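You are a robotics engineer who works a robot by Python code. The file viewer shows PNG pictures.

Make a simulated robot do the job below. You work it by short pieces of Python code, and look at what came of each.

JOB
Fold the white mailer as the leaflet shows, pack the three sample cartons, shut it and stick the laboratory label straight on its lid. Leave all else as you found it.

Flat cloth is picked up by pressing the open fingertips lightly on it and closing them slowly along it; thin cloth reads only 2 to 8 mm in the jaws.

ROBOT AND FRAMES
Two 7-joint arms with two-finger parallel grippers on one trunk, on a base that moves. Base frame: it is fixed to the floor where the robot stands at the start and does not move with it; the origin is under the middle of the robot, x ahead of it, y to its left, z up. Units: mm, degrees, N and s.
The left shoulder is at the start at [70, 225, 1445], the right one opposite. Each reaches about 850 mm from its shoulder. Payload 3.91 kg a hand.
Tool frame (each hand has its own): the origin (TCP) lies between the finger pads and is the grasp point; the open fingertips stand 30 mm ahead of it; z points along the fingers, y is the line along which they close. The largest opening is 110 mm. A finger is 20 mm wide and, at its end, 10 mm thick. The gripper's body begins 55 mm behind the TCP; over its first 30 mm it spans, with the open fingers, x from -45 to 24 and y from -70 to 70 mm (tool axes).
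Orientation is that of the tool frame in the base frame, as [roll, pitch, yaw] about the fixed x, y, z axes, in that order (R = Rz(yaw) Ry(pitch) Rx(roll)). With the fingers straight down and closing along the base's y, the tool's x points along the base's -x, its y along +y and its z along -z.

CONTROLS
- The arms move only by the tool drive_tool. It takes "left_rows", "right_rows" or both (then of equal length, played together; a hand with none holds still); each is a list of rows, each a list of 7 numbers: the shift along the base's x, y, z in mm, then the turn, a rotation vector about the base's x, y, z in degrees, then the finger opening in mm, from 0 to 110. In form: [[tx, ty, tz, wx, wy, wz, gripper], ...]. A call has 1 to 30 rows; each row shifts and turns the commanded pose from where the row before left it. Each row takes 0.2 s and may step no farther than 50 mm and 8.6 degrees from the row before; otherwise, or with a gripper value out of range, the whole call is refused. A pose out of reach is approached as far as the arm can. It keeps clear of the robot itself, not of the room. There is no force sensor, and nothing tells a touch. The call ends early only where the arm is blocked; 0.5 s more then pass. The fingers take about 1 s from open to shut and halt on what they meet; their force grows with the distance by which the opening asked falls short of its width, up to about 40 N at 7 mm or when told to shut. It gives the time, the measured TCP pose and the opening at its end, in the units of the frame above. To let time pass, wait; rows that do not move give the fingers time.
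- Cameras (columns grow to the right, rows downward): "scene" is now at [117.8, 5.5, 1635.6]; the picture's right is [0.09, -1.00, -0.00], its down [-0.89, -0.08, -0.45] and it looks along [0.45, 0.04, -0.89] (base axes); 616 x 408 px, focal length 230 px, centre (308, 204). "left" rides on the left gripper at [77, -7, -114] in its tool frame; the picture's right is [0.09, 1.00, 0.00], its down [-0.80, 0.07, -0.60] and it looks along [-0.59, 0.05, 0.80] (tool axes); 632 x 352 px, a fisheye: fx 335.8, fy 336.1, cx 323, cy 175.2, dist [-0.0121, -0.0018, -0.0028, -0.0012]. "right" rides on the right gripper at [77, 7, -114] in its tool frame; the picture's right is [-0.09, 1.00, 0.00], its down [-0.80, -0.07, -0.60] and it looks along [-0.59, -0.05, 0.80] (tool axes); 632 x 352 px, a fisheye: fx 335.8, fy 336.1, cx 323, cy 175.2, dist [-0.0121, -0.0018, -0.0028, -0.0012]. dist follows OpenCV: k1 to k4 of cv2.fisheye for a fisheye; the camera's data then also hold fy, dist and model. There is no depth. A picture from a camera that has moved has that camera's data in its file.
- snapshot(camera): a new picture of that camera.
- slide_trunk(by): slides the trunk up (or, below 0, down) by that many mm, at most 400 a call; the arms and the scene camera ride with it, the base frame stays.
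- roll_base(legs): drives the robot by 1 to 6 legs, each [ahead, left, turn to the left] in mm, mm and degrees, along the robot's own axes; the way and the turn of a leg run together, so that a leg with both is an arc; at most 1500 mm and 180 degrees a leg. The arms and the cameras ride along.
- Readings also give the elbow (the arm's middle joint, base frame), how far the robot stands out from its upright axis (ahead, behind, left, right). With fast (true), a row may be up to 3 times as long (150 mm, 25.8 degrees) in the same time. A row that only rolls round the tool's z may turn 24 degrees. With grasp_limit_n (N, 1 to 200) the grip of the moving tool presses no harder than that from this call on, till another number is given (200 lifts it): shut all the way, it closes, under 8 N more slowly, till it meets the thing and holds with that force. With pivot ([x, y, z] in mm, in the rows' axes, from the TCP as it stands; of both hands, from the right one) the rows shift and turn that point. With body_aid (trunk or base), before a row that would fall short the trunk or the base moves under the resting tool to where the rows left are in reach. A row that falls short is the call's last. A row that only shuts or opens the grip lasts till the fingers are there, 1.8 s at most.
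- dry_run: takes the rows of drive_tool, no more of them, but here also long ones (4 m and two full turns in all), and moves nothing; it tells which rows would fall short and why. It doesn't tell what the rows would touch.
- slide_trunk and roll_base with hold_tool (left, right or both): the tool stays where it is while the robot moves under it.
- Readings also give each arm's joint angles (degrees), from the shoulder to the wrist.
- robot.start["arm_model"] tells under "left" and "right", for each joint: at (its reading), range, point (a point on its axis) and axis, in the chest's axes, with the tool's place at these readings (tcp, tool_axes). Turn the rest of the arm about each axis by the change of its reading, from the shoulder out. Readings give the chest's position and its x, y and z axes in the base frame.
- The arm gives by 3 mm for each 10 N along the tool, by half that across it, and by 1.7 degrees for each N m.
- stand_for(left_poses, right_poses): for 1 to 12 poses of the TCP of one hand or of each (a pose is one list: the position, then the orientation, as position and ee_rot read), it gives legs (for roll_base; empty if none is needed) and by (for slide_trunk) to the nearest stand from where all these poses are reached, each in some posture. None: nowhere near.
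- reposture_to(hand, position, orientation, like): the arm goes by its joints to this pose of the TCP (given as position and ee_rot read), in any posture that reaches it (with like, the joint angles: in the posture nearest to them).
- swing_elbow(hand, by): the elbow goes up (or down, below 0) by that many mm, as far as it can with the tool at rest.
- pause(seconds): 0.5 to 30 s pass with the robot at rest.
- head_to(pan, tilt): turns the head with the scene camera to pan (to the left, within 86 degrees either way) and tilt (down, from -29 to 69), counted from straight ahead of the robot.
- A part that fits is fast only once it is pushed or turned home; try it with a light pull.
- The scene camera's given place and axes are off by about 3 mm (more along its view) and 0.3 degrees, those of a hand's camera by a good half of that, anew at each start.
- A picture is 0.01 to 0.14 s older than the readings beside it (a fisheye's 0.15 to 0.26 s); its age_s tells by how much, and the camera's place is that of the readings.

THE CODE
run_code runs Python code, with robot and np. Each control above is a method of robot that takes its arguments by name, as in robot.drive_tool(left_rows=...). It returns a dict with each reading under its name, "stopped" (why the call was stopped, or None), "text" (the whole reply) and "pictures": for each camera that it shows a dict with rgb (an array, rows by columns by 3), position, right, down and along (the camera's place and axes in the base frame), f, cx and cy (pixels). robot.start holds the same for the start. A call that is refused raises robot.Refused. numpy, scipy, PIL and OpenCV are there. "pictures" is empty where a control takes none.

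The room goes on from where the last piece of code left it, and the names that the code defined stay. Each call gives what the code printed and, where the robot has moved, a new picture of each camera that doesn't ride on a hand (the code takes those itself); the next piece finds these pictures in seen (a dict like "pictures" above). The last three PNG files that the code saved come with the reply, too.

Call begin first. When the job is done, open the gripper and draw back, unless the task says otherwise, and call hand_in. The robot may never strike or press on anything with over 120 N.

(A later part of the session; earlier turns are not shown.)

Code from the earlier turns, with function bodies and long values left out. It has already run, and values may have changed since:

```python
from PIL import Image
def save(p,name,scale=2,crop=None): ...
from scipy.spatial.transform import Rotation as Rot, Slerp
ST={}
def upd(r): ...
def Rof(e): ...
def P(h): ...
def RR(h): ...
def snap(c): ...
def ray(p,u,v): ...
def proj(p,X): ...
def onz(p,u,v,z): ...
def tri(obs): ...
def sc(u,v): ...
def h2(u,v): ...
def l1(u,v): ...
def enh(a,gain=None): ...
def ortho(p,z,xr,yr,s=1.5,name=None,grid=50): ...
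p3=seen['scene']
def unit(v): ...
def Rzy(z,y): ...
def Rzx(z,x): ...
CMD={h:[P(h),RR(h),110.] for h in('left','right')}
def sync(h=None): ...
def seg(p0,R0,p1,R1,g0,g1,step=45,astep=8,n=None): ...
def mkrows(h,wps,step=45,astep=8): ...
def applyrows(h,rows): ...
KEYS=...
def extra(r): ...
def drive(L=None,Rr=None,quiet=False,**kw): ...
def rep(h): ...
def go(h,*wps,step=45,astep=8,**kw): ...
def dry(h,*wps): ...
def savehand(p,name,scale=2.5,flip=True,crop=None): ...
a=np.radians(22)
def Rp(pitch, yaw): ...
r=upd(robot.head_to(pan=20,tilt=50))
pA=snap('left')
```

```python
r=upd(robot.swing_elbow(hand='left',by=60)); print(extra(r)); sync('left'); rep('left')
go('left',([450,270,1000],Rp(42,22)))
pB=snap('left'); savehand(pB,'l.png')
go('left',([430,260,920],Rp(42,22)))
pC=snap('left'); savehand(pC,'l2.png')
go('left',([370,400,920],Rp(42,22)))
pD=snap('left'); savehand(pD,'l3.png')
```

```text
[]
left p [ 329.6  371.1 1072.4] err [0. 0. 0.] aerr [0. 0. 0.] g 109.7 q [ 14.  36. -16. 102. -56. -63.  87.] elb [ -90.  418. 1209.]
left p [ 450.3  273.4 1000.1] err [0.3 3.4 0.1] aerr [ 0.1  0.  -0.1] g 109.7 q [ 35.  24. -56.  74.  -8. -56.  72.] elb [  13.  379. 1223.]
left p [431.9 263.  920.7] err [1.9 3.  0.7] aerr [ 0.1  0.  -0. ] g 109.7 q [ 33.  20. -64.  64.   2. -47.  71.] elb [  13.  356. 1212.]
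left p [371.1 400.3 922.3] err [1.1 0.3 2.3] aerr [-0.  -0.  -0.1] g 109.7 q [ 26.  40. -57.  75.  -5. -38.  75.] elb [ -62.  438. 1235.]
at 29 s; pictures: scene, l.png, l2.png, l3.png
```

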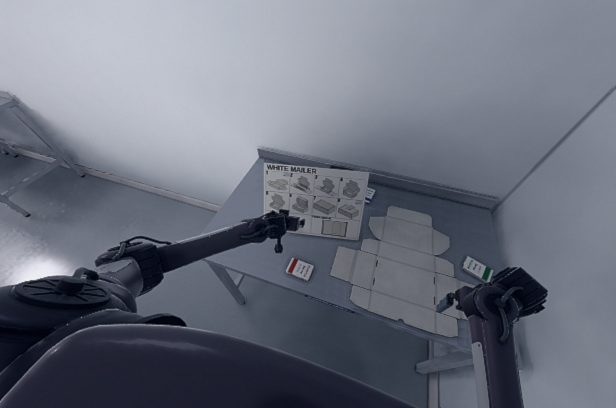

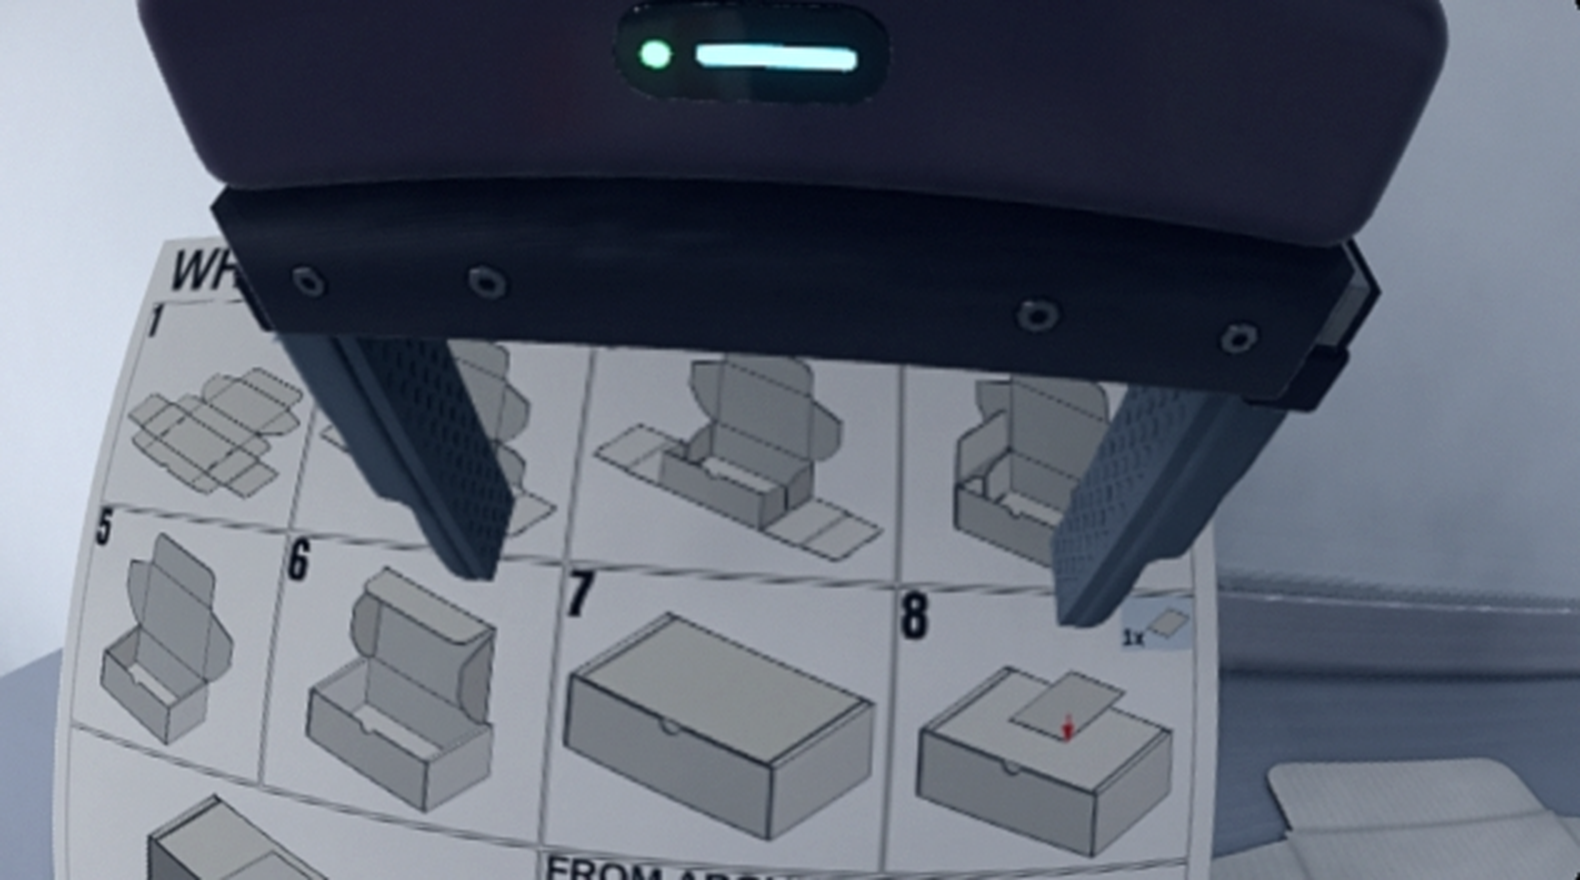

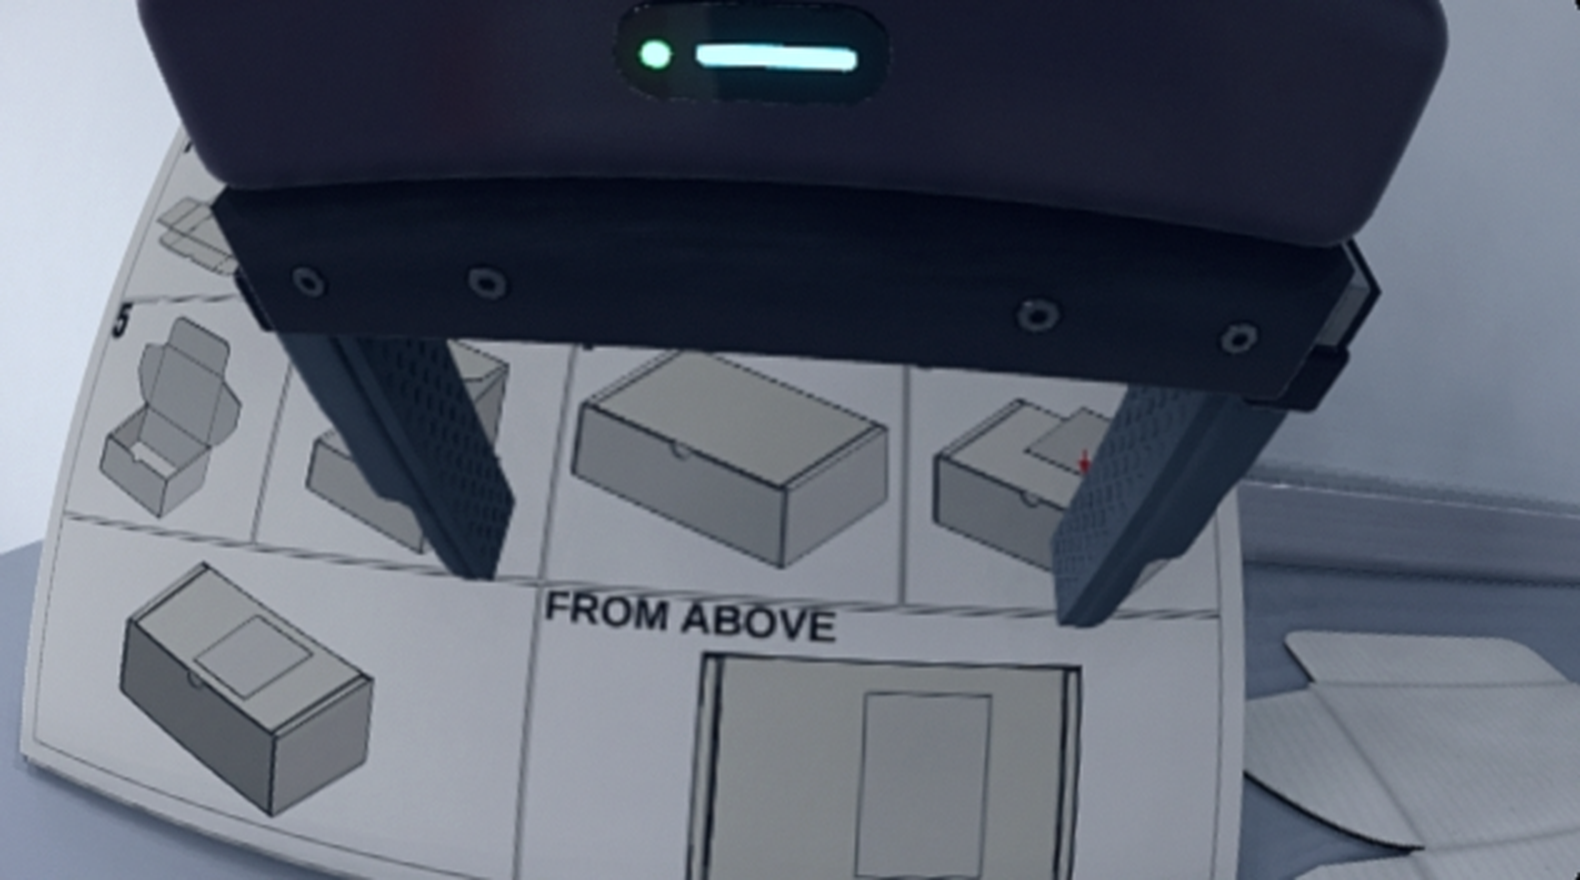

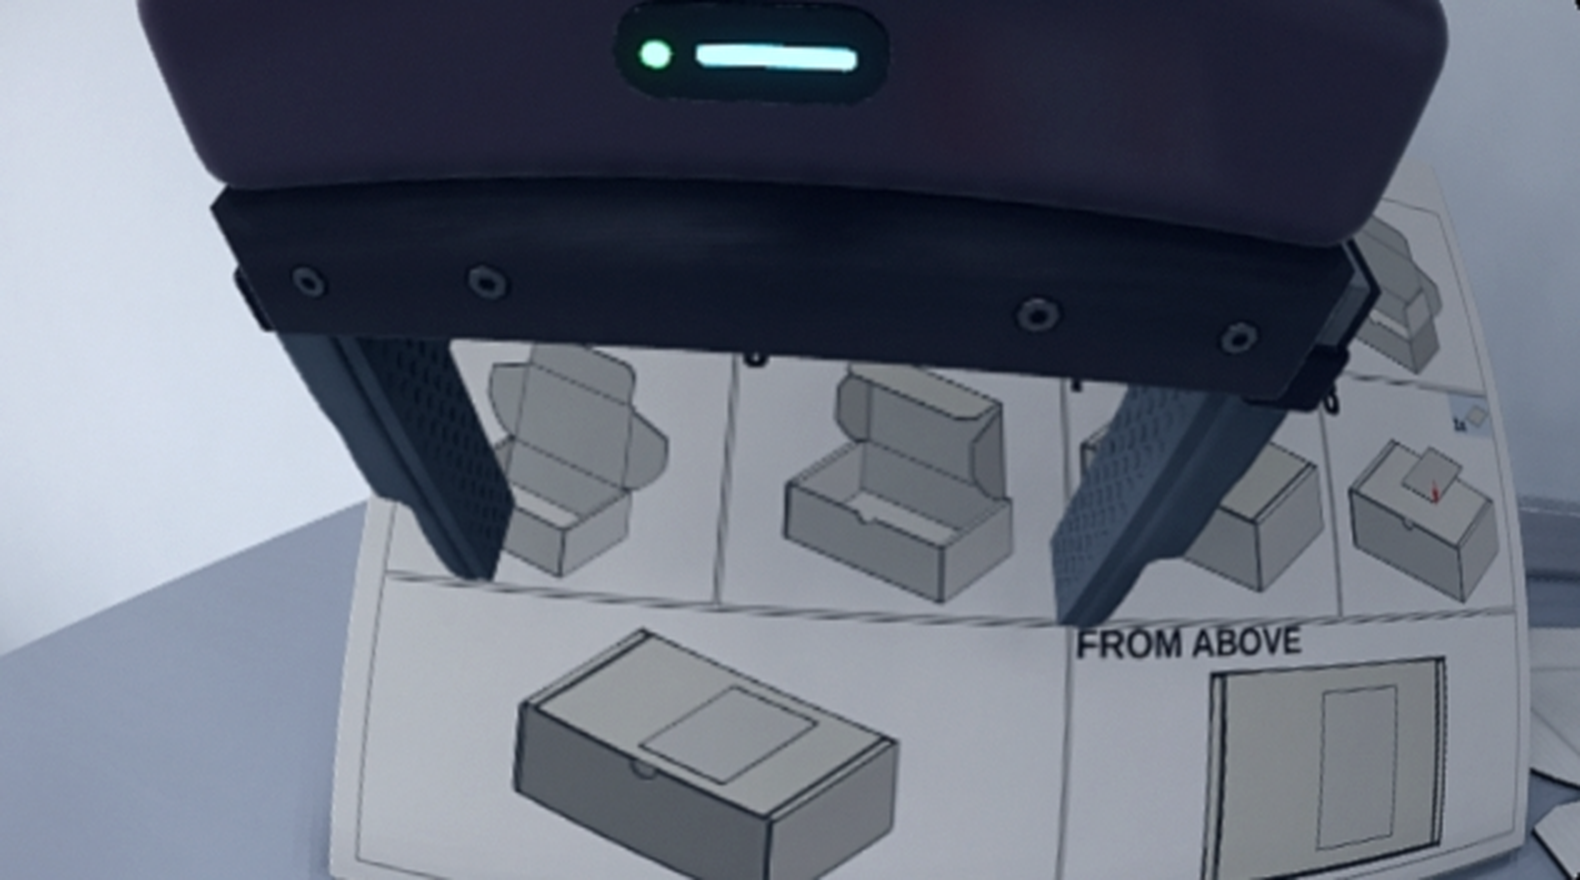

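```python
AM=robot.start['arm_model']
def fk_chest(h,q,allj=False):
    m=AM[h]; R=np.eye(3); t=np.zeros(3); pts=[]; axs=[]
    for i in range(7):
        p=np.array(m['point'][i]); a=unit(m['axis'][i])
        pts.append(R@p+t); axs.append(R@a)
        Ri=Rot.from_rotvec(a*np.radians(q[i]-m['at'][i])).as_matrix()
        t=R@(p-Ri@p)+t; R=R@Ri
    tcp=R@np.array(m['tcp'])+t; Rt=R@np.array(m['tool_axes']).T
    return (tcp,Rt,np.array(pts),np.array(axs)) if allj else (tcp,Rt)
def chest(): return np.array(ST['chest position']),np.array(ST['chest axes']).T
def fk(h,q,ch=None):
    c,C=ch or chest(); tcp,Rt,pts,axs=fk_chest(h,q,True)
    return C@tcp+c, C@Rt, pts@C.T+c, axs@C.T
for h in('left','right'):
    t,Rm,pts,ax=fk(h,ST[h+'_joint angles']); print(t,P(h),pts[3],ST[h+'_elbow'],(Rot.from_matrix(Rm)*RR(h).inv()).as_rotvec(degrees=True))
t,Rm,pts,ax=fk_chest('left',[0]*7,True); print(pts,ax,t,Rm)
go('left',([370,330,1000],Rp(42,15)),([420,200,1080],Rp(42,22)))
```

```text
[367.2 401.4 925.8] [371.1 400.3 922.3] [ -58.6  438.  1234.6] [-62.1, 437.9, 1235.2] [-0.  -0.1 -0. ]
[ 325.5 -214.1 1000.3] [ 329.  -215.2  998.3] [ -12.8 -246.1 1149.3] [-10.6, -249.3, 1150.8] [ 0.  -0.2 -0.2]
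[[  65.6  155.     0.4]
 [  65.6  225.     0.4]
 [  65.9  225.   -89.6]
 [  86.6  225.  -299.6]
 [  67.5  224.9 -584.7]
 [  67.7  225.  -659.6]
 [  67.9  225.  -714.6]] [[ 0. -1.  0.]
 [ 1.  0.  0.]
 [-0. -0.  1.]
 [ 0. -1.  0.]
 [ 1.  0.  0.]
 [ 0. -1.  0.]
 [-0.  0.  1.]] [  68.3  224.9 -849.6] [[-1. -0.  0.]
 [-0.  1. -0.]
 [-0. -0. -1.]]
left p [ 423.3  201.1 1077.5] err [ 3.3  1.1 -2.5] aerr [ 0.  -0.  -0.1] g 109.7 q [ 36.  23. -55.  91. -15. -73.  79.] elb [  18.  373. 1220.]
at 31 s; pictures: scene
```

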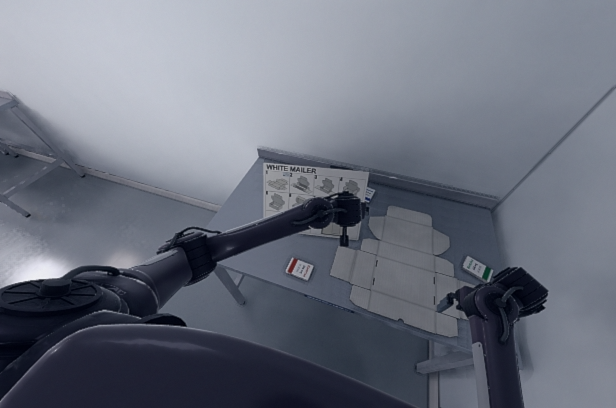

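```python
sync('left')
go('left',([450,230,1140],Rp(42,22)),([570,300,1140],Rp(40,22)))
pE=snap('left'); savehand(pE,'l.png')
go('left',([600,130,1140],Rp(40,40)))
pF=snap('left'); savehand(pF,'l2.png')
```

```text
left p [ 569.9  302.9 1139.2] err [-0.1  2.9 -0.8] aerr [-0.1  0.2 -0.1] g 109.7 q [ 54.  11. -38.  54. -24. -60.  64.] elb [ 101.  333. 1282.]
!! ['left hand out of reach, approached as far as the arm can: row 4 (row 4: the arm is stretched; short by 37.0 mm and 4.0 degrees)']
STOPPED None
left cmd [ 600.  130. 1140.] meas [ 600.   167.1 1143.5]
left p [ 600.   167.1 1143.5] err [0. 0. 0.] aerr [0. 0. 0.] g 109.7 q [ 70. -19. -46.  13.  -3. -59.  68.] elb [ 155.  182. 1360.]
at 34 s; pictures: scene, l.png, l2.png
```

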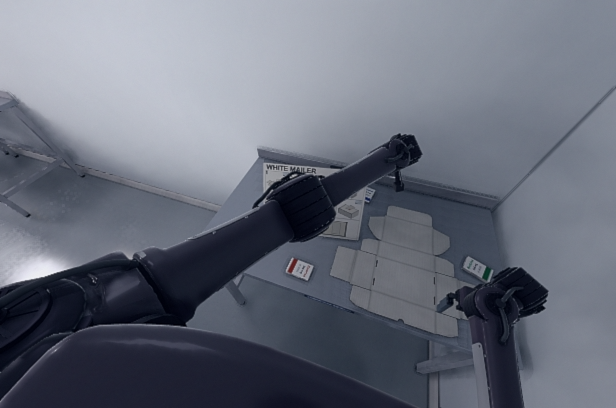

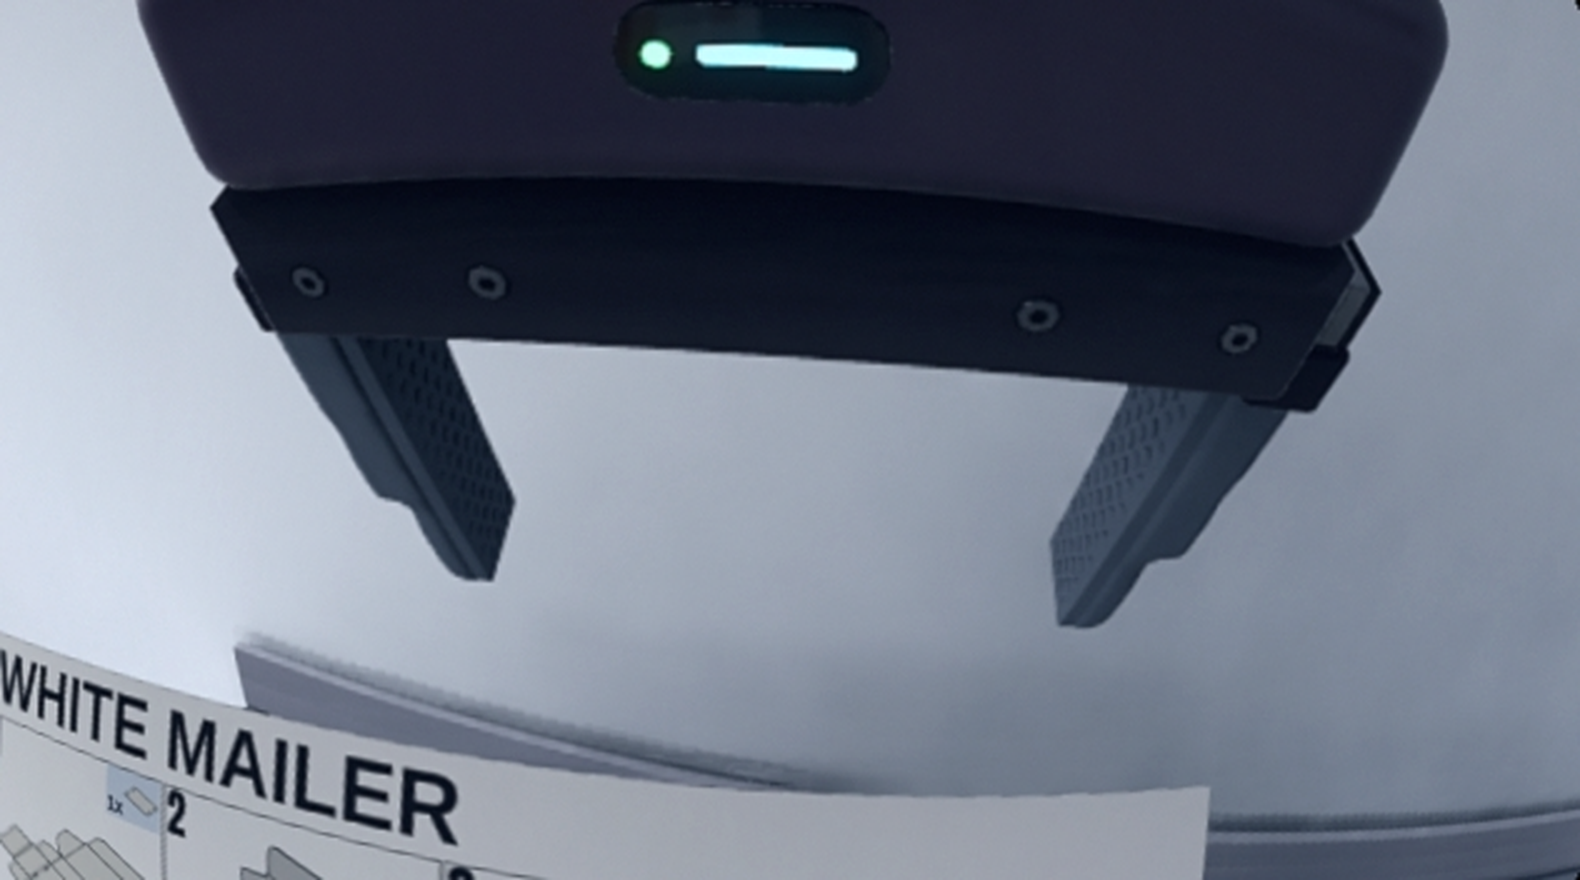

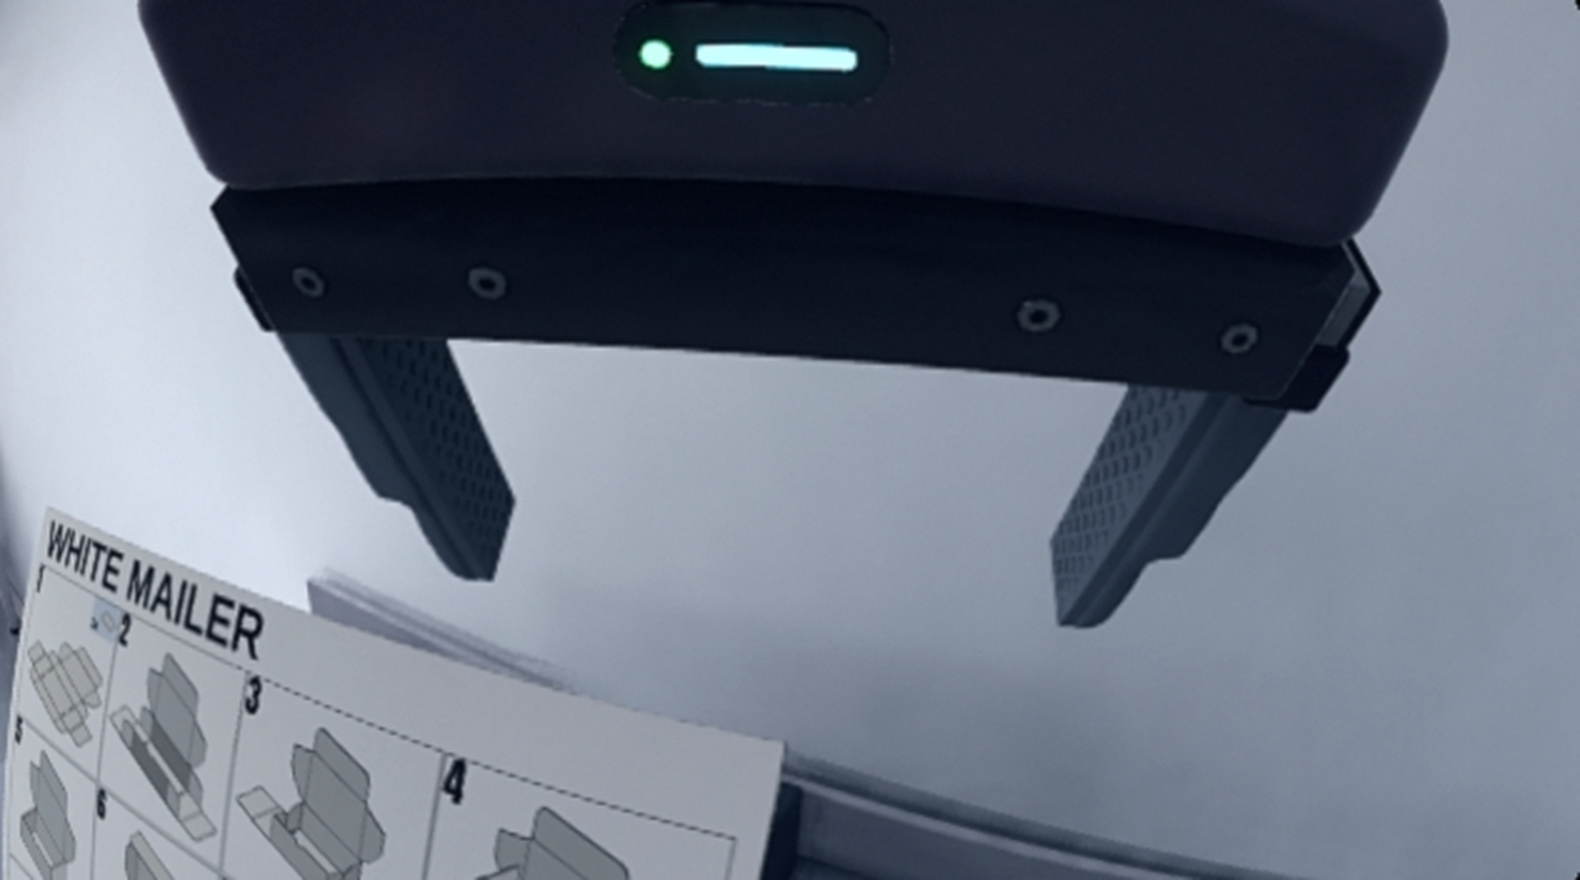

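```python
go('left',([400,200,1160],Rp(20,22)))
r=upd(robot.roll_base(legs=[[170,0,0]])); print(extra(r),ST['robot x, y, heading']); sync(); rep('left'); rep('right')
go('left',([700,200,1160],Rp(15,45)))
pE=snap('left'); savehand(pE,'l.png')
```

```text
left p [ 393.6  200.2 1157.3] err [-6.4  0.2 -2.7] aerr [ 0.1 -0.3 -0.1] g 109.7 q [  26.   -5.  -14.   94.  -33. -103.   56.] elb [  19.  235. 1188.]
[] [11.3, 36.9, 12.3]
left p [ 558.4  237.5 1158.3] err [0. 0. 0.] aerr [0. 0. 0.] g 109.7 q [  26.   -5.  -14.   94.  -33. -103.   56.] elb [ 182.  268. 1185.]
right p [ 496.8 -178.2  997.1] err [0. 0. 0.] aerr [0. 0. 0.] g 109.9 q [  -1.    9.   -1.  100.   46. -103.  -44.] elb [ 156. -210. 1147.]
left p [ 701.1  200.5 1162.9] err [1.1 0.5 2.9] aerr [-0.1 -0.1 -0.2] g 109.7 q [ 64. -15. -21.  32. -12. -87.  68.] elb [ 310.  249. 1335.]
at 40 s; pictures: scene, l.png
```

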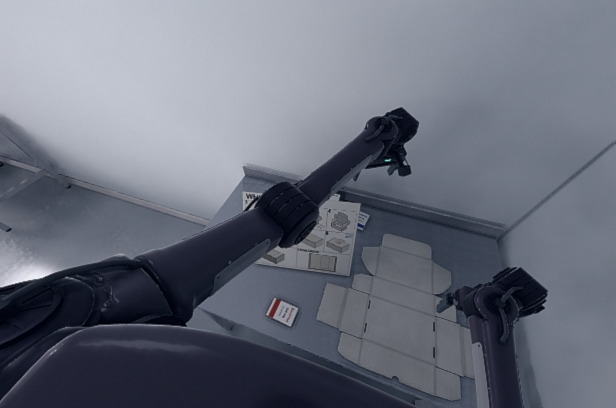

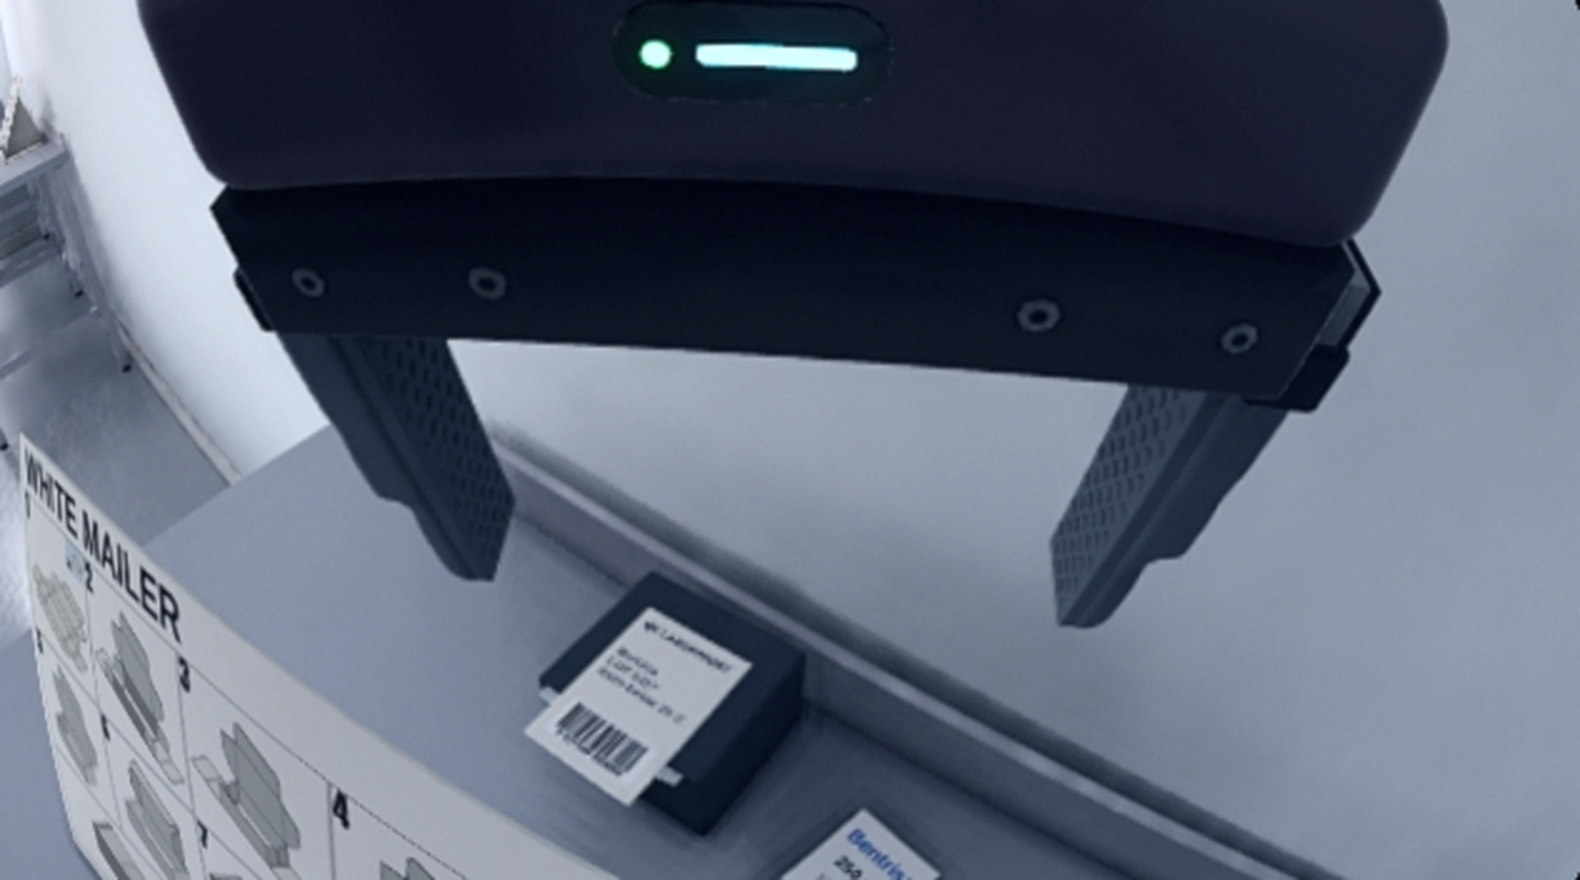

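```python
go('left',([700,180,1040],Rp(15,60)))
pF=snap('left'); savehand(pF,'l.png')
go('left',([680,150,940],Rp(30,80)))
pG=snap('left'); savehand(pG,'l2.png')
```

```text
!! ['left hand out of reach, approached as far as the arm can: row 2 (row 2: the arm is stretched; short by 30.0 mm and 4.0 degrees)']
STOPPED None
left cmd [ 700.  180. 1040.] meas [ 701.8  190.5 1113.6]
left p [ 701.8  190.5 1113.6] err [0. 0. 0.] aerr [0. 0. 0.] g 109.7 q [ 70. -20. -23.  11.  -3. -76.  69.] elb [ 321.  222. 1370.]
!! ['left hand out of reach, approached as far as the arm can: row 1 (row 1: the arm is stretched; short by 37.0 mm and 6.0 degrees)']
STOPPED None
left cmd [680. 150. 940.] meas [ 702.5  188.9 1112.5]
left p [ 702.5  188.9 1112.5] err [0. 0. 0.] aerr [0. 0. 0.] g 109.7 q [ 71. -20. -22.  10.  -3. -75.  69.] elb [ 320.  222. 1371.]
at 42 s; pictures: scene, l.png, l2.png
```

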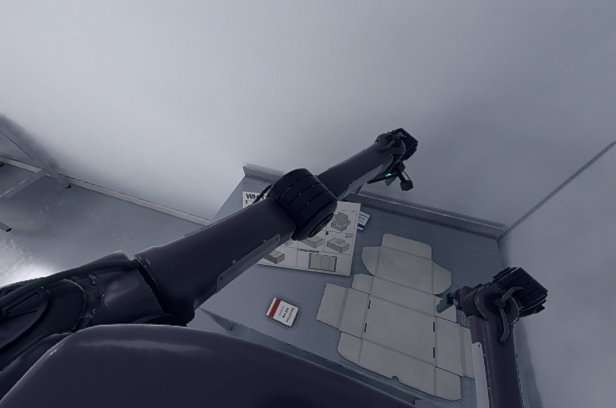

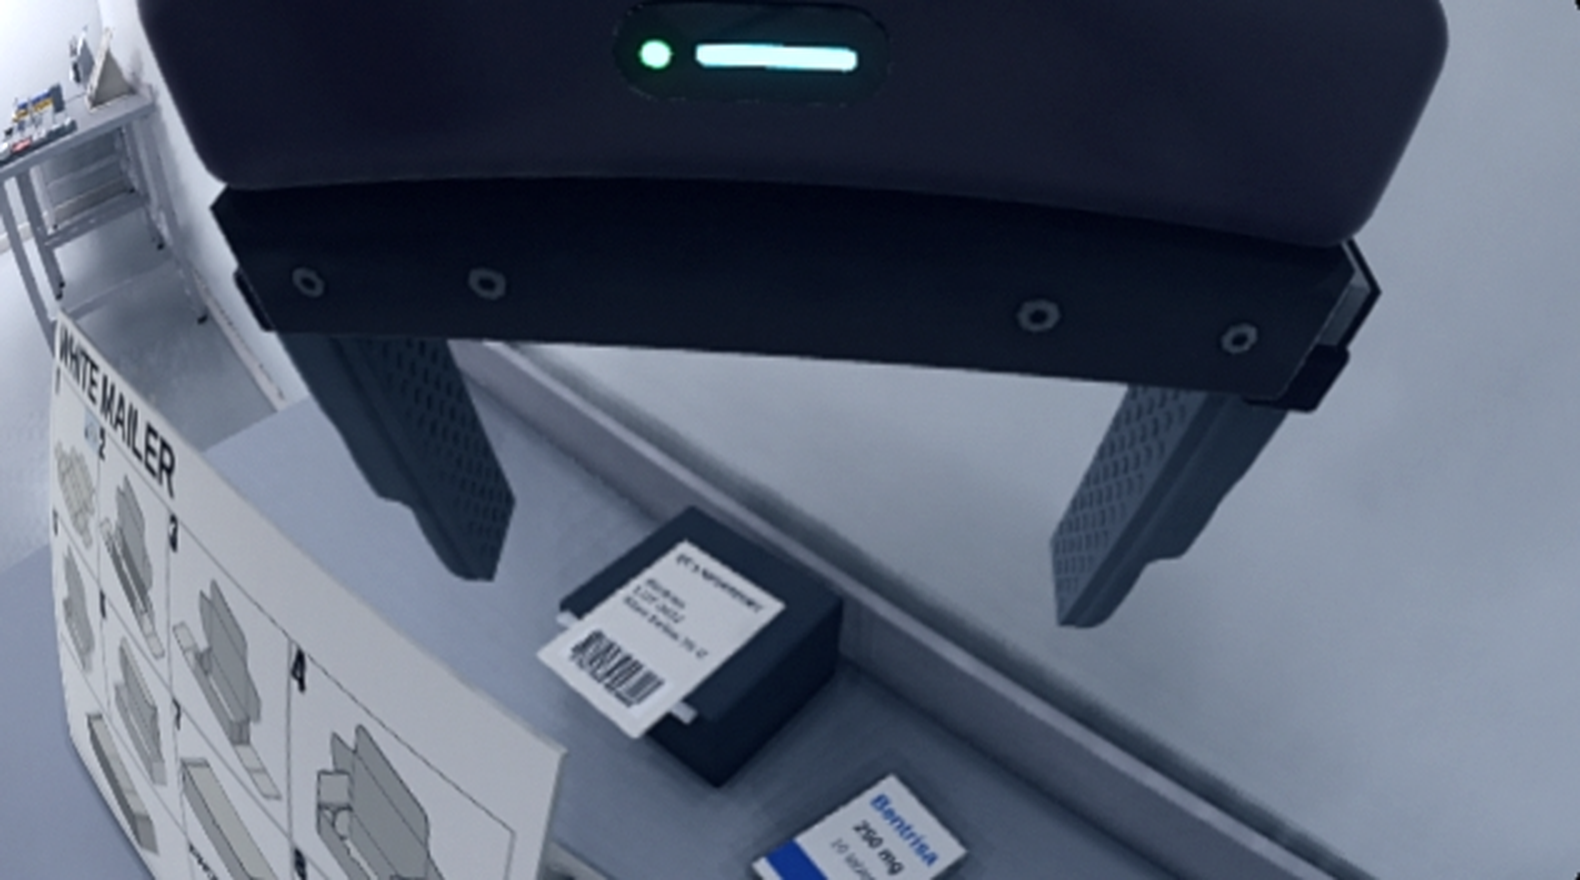

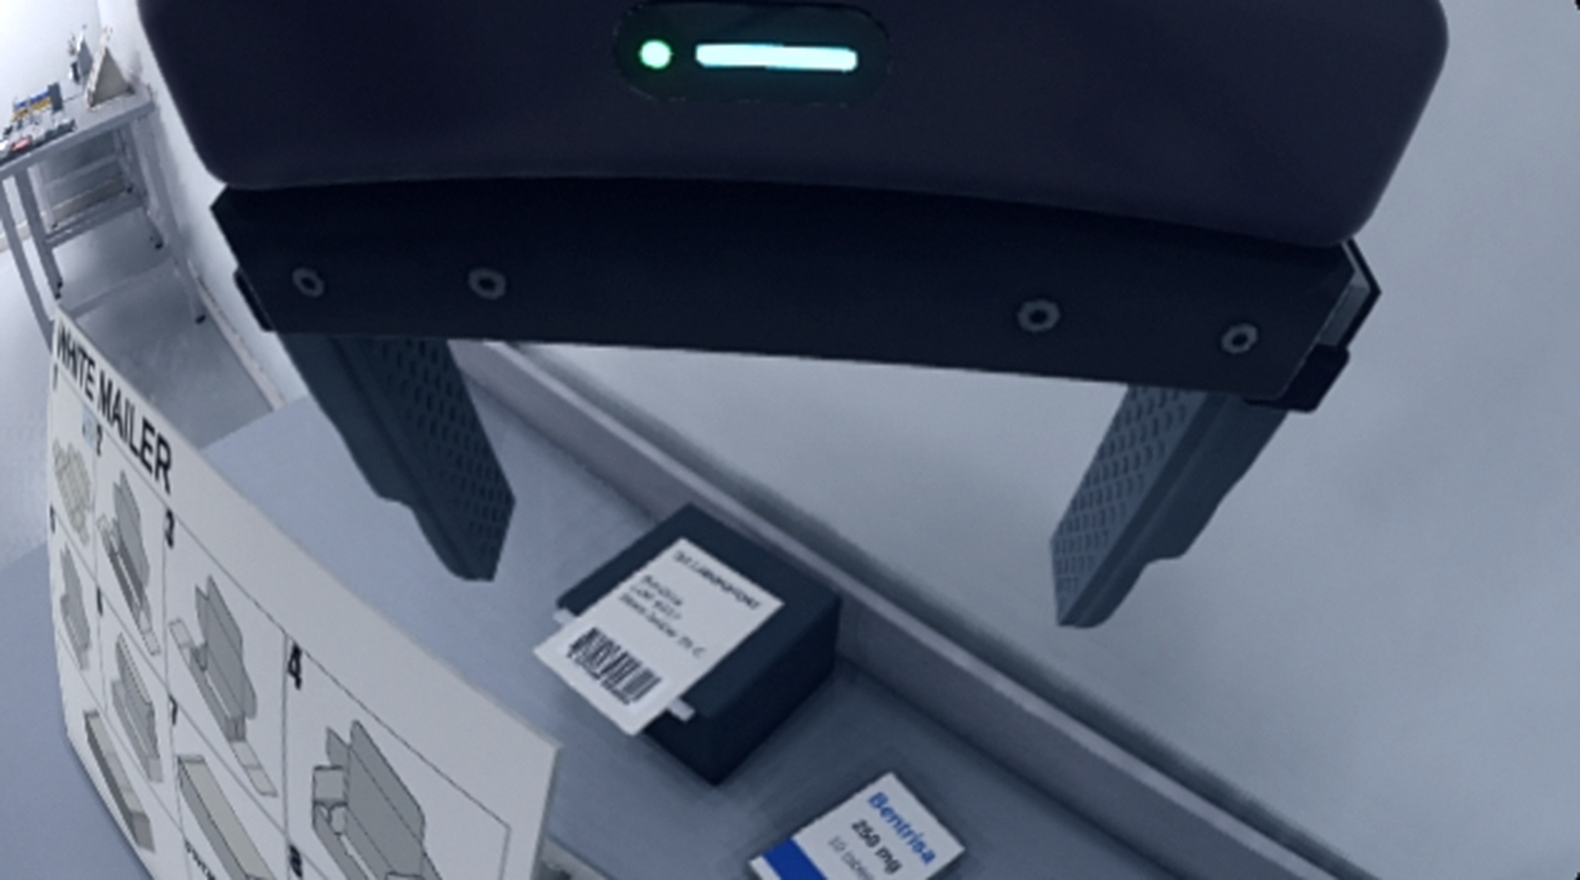

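```python
go('left',([600,200,1150],Rp(15,30)),([480,200,1120],Rp(10,12.3)))
TH=12.3; TM=Rot.from_euler('z',TH,degrees=True).as_matrix()
def toT(p): return TM.T@np.array(p,float)
def frT(p): return TM@np.array(p,float)
def sc3(u,v): return (130+u/4-0.375,140+v/4-0.375)
def T3(obs):
    X,e=tri(obs); print(X,'T',toT(X),e); return X
print('label back L,R')
T3([(pE,*l1(649,606)),(pF,*l1(686,541)),(p3,*sc3(463,128))])
T3([(pE,*l1(752,663)),(pF,*l1(786,605)),(p3,*sc3(531,124))])
print('label front L,R')
T3([(pE,*l1(526,731)),(pF,*l1(537,654))])
T3([(pE,*l1(629,805)),(pF,*l1(637,738))])
print('disp back top L,R; front bottom R')
T3([(pE,*l1(655,572)),(pF,*l1(692,506)),(p3,*sc3(449,115))])
T3([(pE,*l1(804,655)),(pF,*l1(841,598)),(p3,*sc3(551,110))])
T3([(pE,*l1(704,835)),(pF,*l1(717,786))])
print('leaflet TL, TR')
T3([(pE,*l1(21,433)),(pF,*l1(60,310)),(p3,*sc3(91,226))])
T3([(pF,*l1(567,752)),(p3,*sc3(599,130))])
for z in (850,860,870):
    print(z,[toT(onz(pF,*l1(*uv),z)) for uv in [(686,541),(786,605),(537,654),(637,738)]])
print(toT(onz(pF,*l1(717,786),778)),toT(onz(pF,*l1(838,662),778)))
print(toT([516.4,147,790]),toT(onz(p3,*sc3(649,410),780)),toT(onz(p3,*sc3(228,508),780)))
```

```text
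left p [ 472.2  202.9 1119.8] err [-7.8  2.9 -0.2] aerr [ 0.  -0.2  0.1] g 109.7 q [  11.   -8.  -15.  105.  -25. -110.   39.] elb [ 117.  238. 1158.]
label back L,R
[804.4 427.4 844.5] T [877.  246.2 844.5] [1.7, 1.7, 3.0]
[826.6 352.1 843.8] T [882.6 168.  843.8] [1.1, 0.6, 1.6]
label front L,R
[690.7 388.4 849.3] T [757.6 232.3 849.3] [0.0, 0.0]
[713.1 317.  845.3] T [764.2 157.8 845.3] [0.7, 0.7]
disp back top L,R; front bottom R
[824.4 452.3 842.3] T [901.8 266.4 842.3] [2.1, 0.8, 2.2]
[853.9 336.5 844.7] T [905.9 146.8 844.7] [1.0, 1.5, 0.6]
[748.7 302.3 783.1] T [795.9 135.9 783.1] [0.3, 0.3]
leaflet TL, TR
[ 484.4  593.2 1039.9] T [ 599.6  476.4 1039.9] [0.5, 0.2, 0.4]
[ 660.   208.4 1038.7] T [ 689.2   63.1 1038.7] [0.8, 0.8]
850 [array([872.6, 239.9, 850. ]), array([878.4, 163.8, 850. ]), array([757.4, 231.8, 850. ]), array([763.5, 155.2, 850. ])]
860 [array([866.3, 232.2, 860. ]), array([872. , 158.2, 860. ]), array([754.4, 224.3, 860. ]), array([760.3, 149.9, 860. ])]
870 [array([860. , 224.4, 870. ]), array([865.6, 152.6, 870. ]), array([751.3, 216.8, 870. ]), array([757.1, 144.5, 870. ])]
[798.  137.9 778. ] [912.9 148.  778. ]
[535.9  33.6 790. ] [540.3  34.6 780. ] [454.2 439.6 780. ]
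at 44 s; pictures: scene
```

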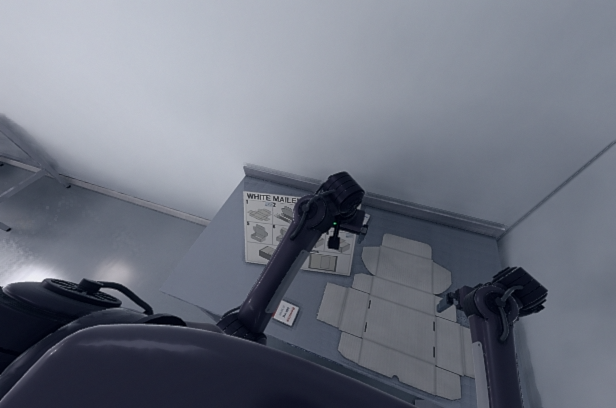

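```python
RT=Rot.from_euler('z',TH,degrees=True)
def PT(h): return toT(P(h))
def RTl(h): return RT.inv()*RR(h)
def CT(h): return toT(CMD[h][0])
def cv(wps):
    out=[]
    for w in wps:
        w=list(w)+[None]*(3-len(w))
        out.append((None if w[0] is None else frT(w[0]),None if w[1] is None else RT*w[1],w[2]))
    return out
def rep(h):
    print(h,'T',PT(h),'err',toT(P(h)-CMD[h][0]),'aerr',toT((RR(h)*CMD[h][1].inv()).as_rotvec(degrees=True)),'g',ST[h+'_opening'],'q',np.array(ST[h+'_joint angles']).round(),'elbT',toT(ST[h+'_elbow']).round())
def g(h,*wps,**kw): return go(h,*cv(wps),**kw)
def gf(h,*wps,tol=0.8,**kw):
    "free-air move with correction"
    sync(h); q=kw.pop('quiet',False)
    ok=g(h,*wps,quiet=True,**kw)
    if ok:
        for i in range(2):
            p,R=CMD[h][0].copy(),CMD[h][1]
            if np.linalg.norm(P(h)-p)<tol: break
            sync(h); ok=go(h,(p,R),quiet=True)
    if not q: rep(h)
    return ok
def dr(h,*wps): dry(h,*cv(wps))
def toTp(p):
    q=dict(p)
    for k in('position','right','down','along'): q[k]=toT(p[k])
    return q
def sn(c): return toTp(snap(c))
dr('right',([430,-280,900],Rp(10,0)))
dr('left',([400,120,1050],Rp(10,0)),([380,-20,920],Rp(10,0)))
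gf('right',([430,-280,920],Rp(10,0)))
gf('left',([400,120,1050],Rp(10,0)),([380,-20,920],Rp(10,0)))
a1=sn('right'); b1=sn('left'); savehand(a1,'r.png'); savehand(b1,'l.png')
```

```text
right hand would fall short: row 1 (row 1: the arm would meet the robot's body; short by 25.0 mm and 3.0 degrees; another posture of the arm reaches the last pose; with body_aid the robot looks for a place from which the rows are in reach)
every row is in reach
!! ["right hand out of reach, approached as far as the arm can: row 2 (row 2: the arm would meet the robot's body; short by 13.0 mm and 2.0 degrees)"]
STOPPED None
right cmd [ 479.8 -182.   920. ] meas [ 485.1 -179.7  935.6]
right T [ 435.7 -278.9  935.6] err [0. 0. 0.] aerr [0. 0. 0.] g 109.9 q [ -4. -10.  14.  97.  41. -80. -56.] elbT [  86. -145. 1149.]
left T [380.1 -20.7 920. ] err [ 0.1 -0.7  0. ] aerr [ 0.1  0.1 -0.2] g 109.7 q [  8.   6. -54.  87. -14. -81.  68.] elbT [ 145.  274. 1152.]
at 48 s; pictures: scene, r.png, l.png
```

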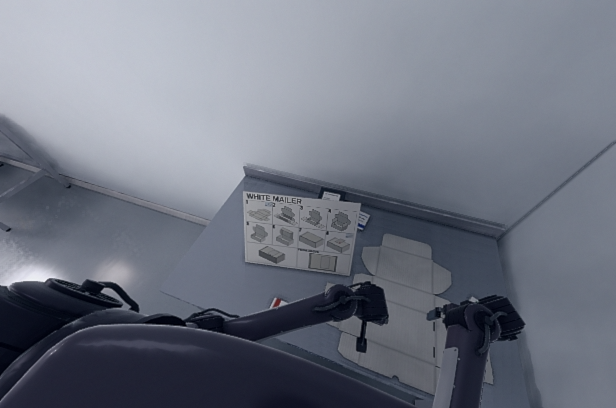

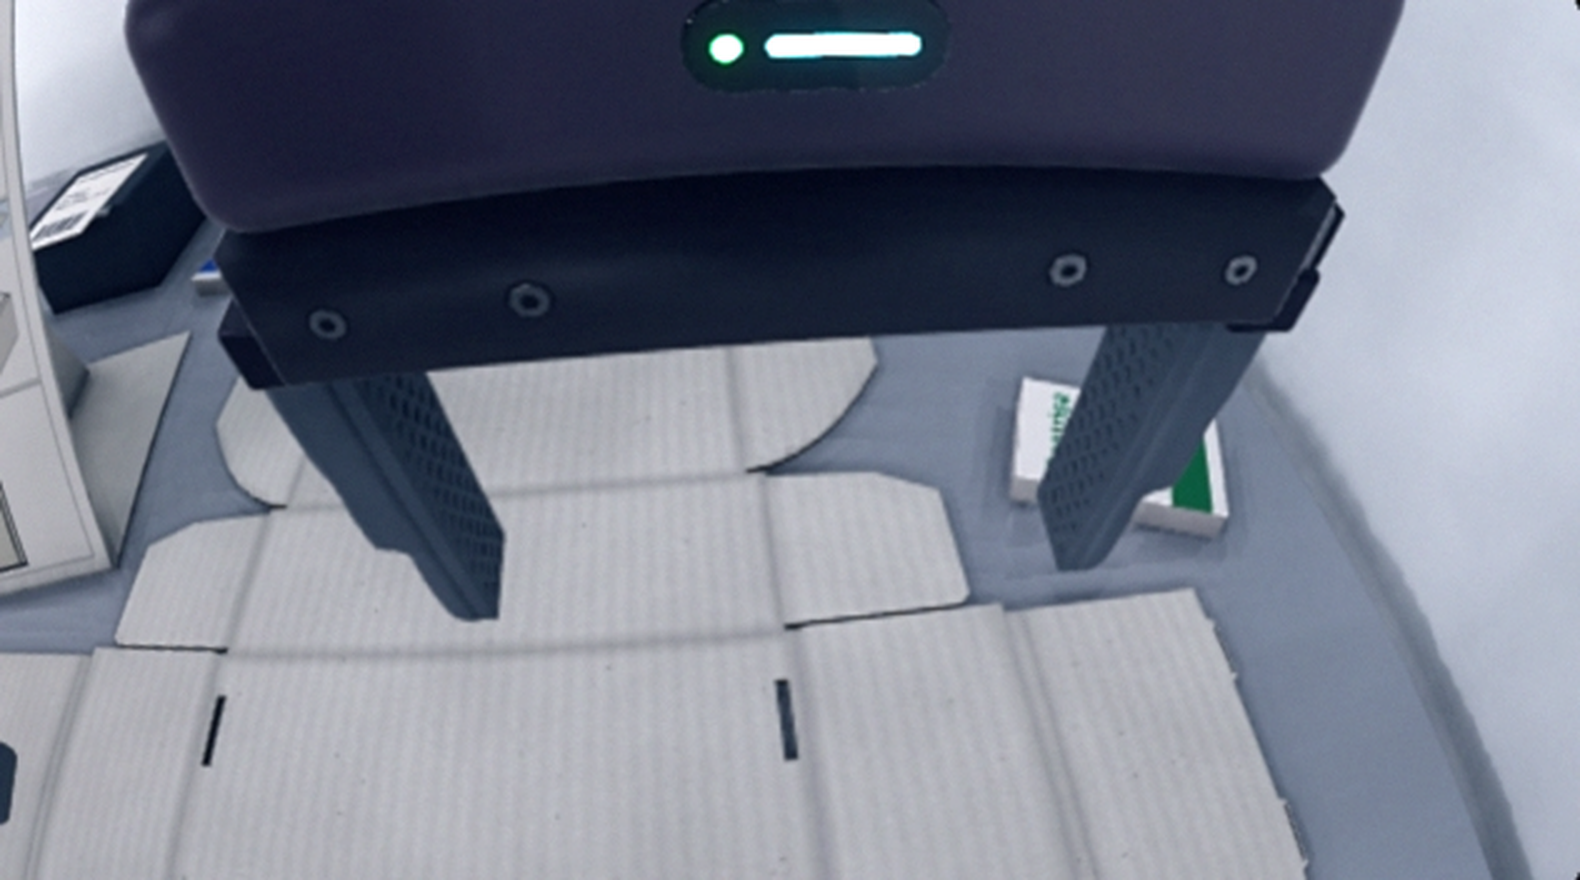

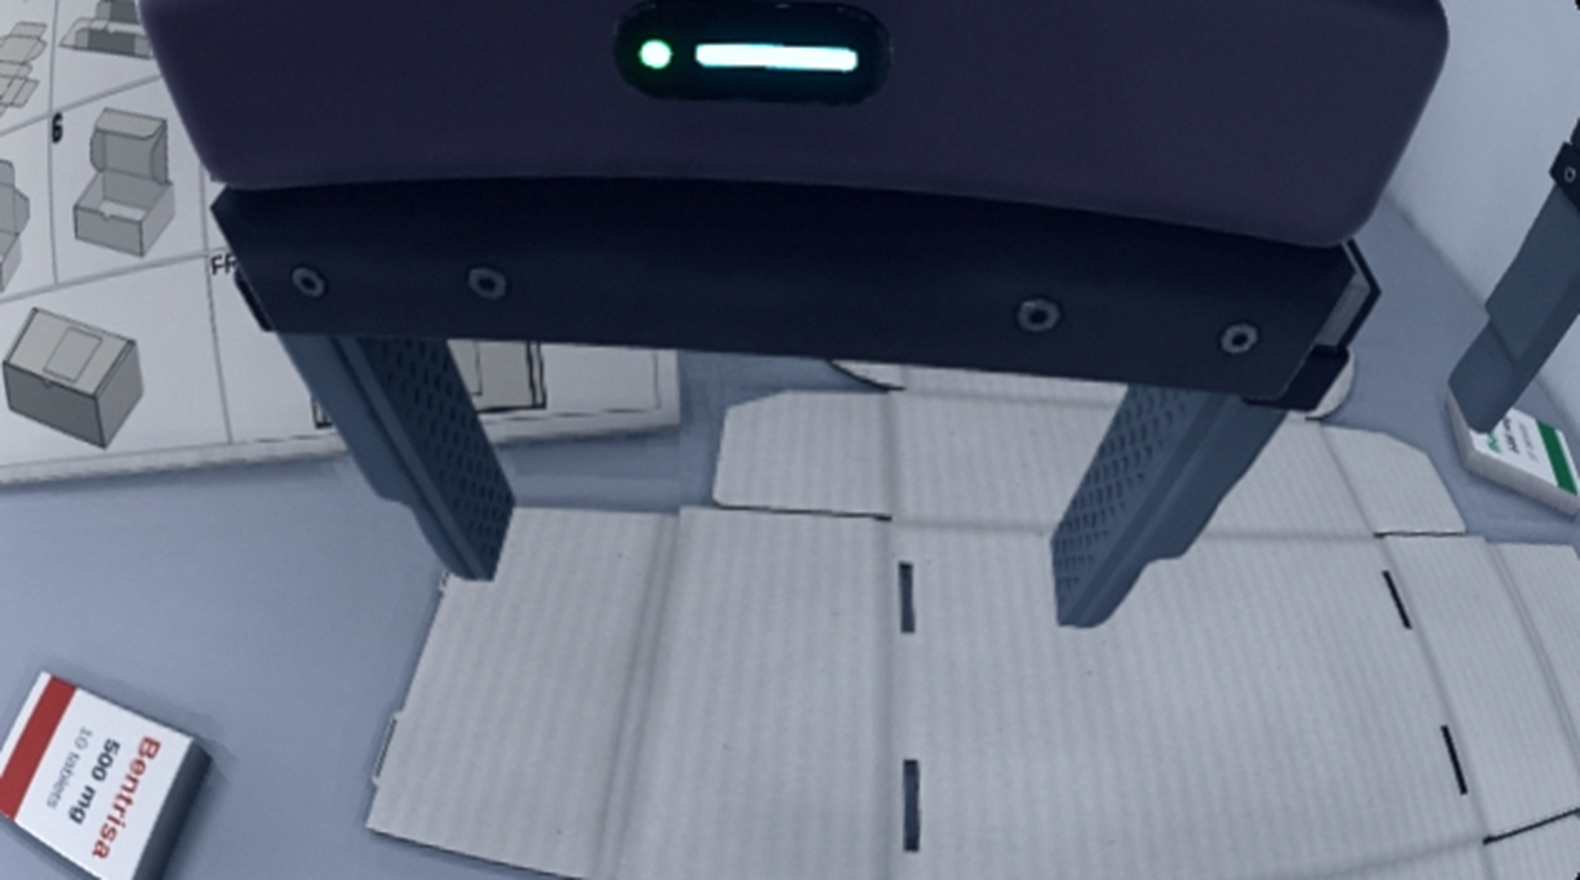

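```python
def H(u,v): return l1(u,v)
def t3(*obs):
    X,e=tri([(p,*H(u,v)) for p,u,v in obs]); print(X,e); return X
t3((a1,222,696),(b1,906,563))
t3((a1,207,765),(b1,908,632))
t3((a1,782,680),(b1,1387,571))
t3((a1,792,759),(b1,1408,628))
print('ear L'); t3((a1,116,642),(b1,713,499)); t3((a1,147,547),(b1,727,407)); t3((a1,195,522),(b1,785,391))
print('ear R'); t3((a1,969,600),(b1,1465,529)); t3((a1,939,489),(b1,1428,452))
print('side'); t3((a1,95,648),(b1,680,506)); t3((a1,1002,604),(b1,1483,536))
print('leaflet'); t3((a1,109,567),(b1,680,423))
ortho(b1,780,(250,650),(-400,150),2.6,'o1.png',grid=25)
ortho(a1,780,(330,750),(-500,50),2.6,'o2.png',grid=25)
```

```text
[475.2 -64.5 781.3] [0.6, 0.6]
[445.4 -64.7 780.5] [0.4, 0.4]
[ 477.6 -282.5  782.8] [0.7, 0.7]
[ 448.4 -283.1  781.1] [0.8, 0.8]
ear L
[499.7   8.9 780.2] [0.4, 0.4]
[551.3   9.8 782.4] [0.0, 0.0]
[567.2 -13.9 780.3] [0.3, 0.3]
ear R
[ 504.5 -354.3  781.1] [0.0, 0.0]
[ 556.2 -353.7  784.3] [0.5, 0.5]
side
[495.2  21.1 780.4] [0.1, 0.1]
[ 500.5 -366.4  781.3] [0.4, 0.4]
leaflet
[537.   27.7 785.1] [0.4, 0.4]
at 48 s; pictures: o1.png, o2.png
```

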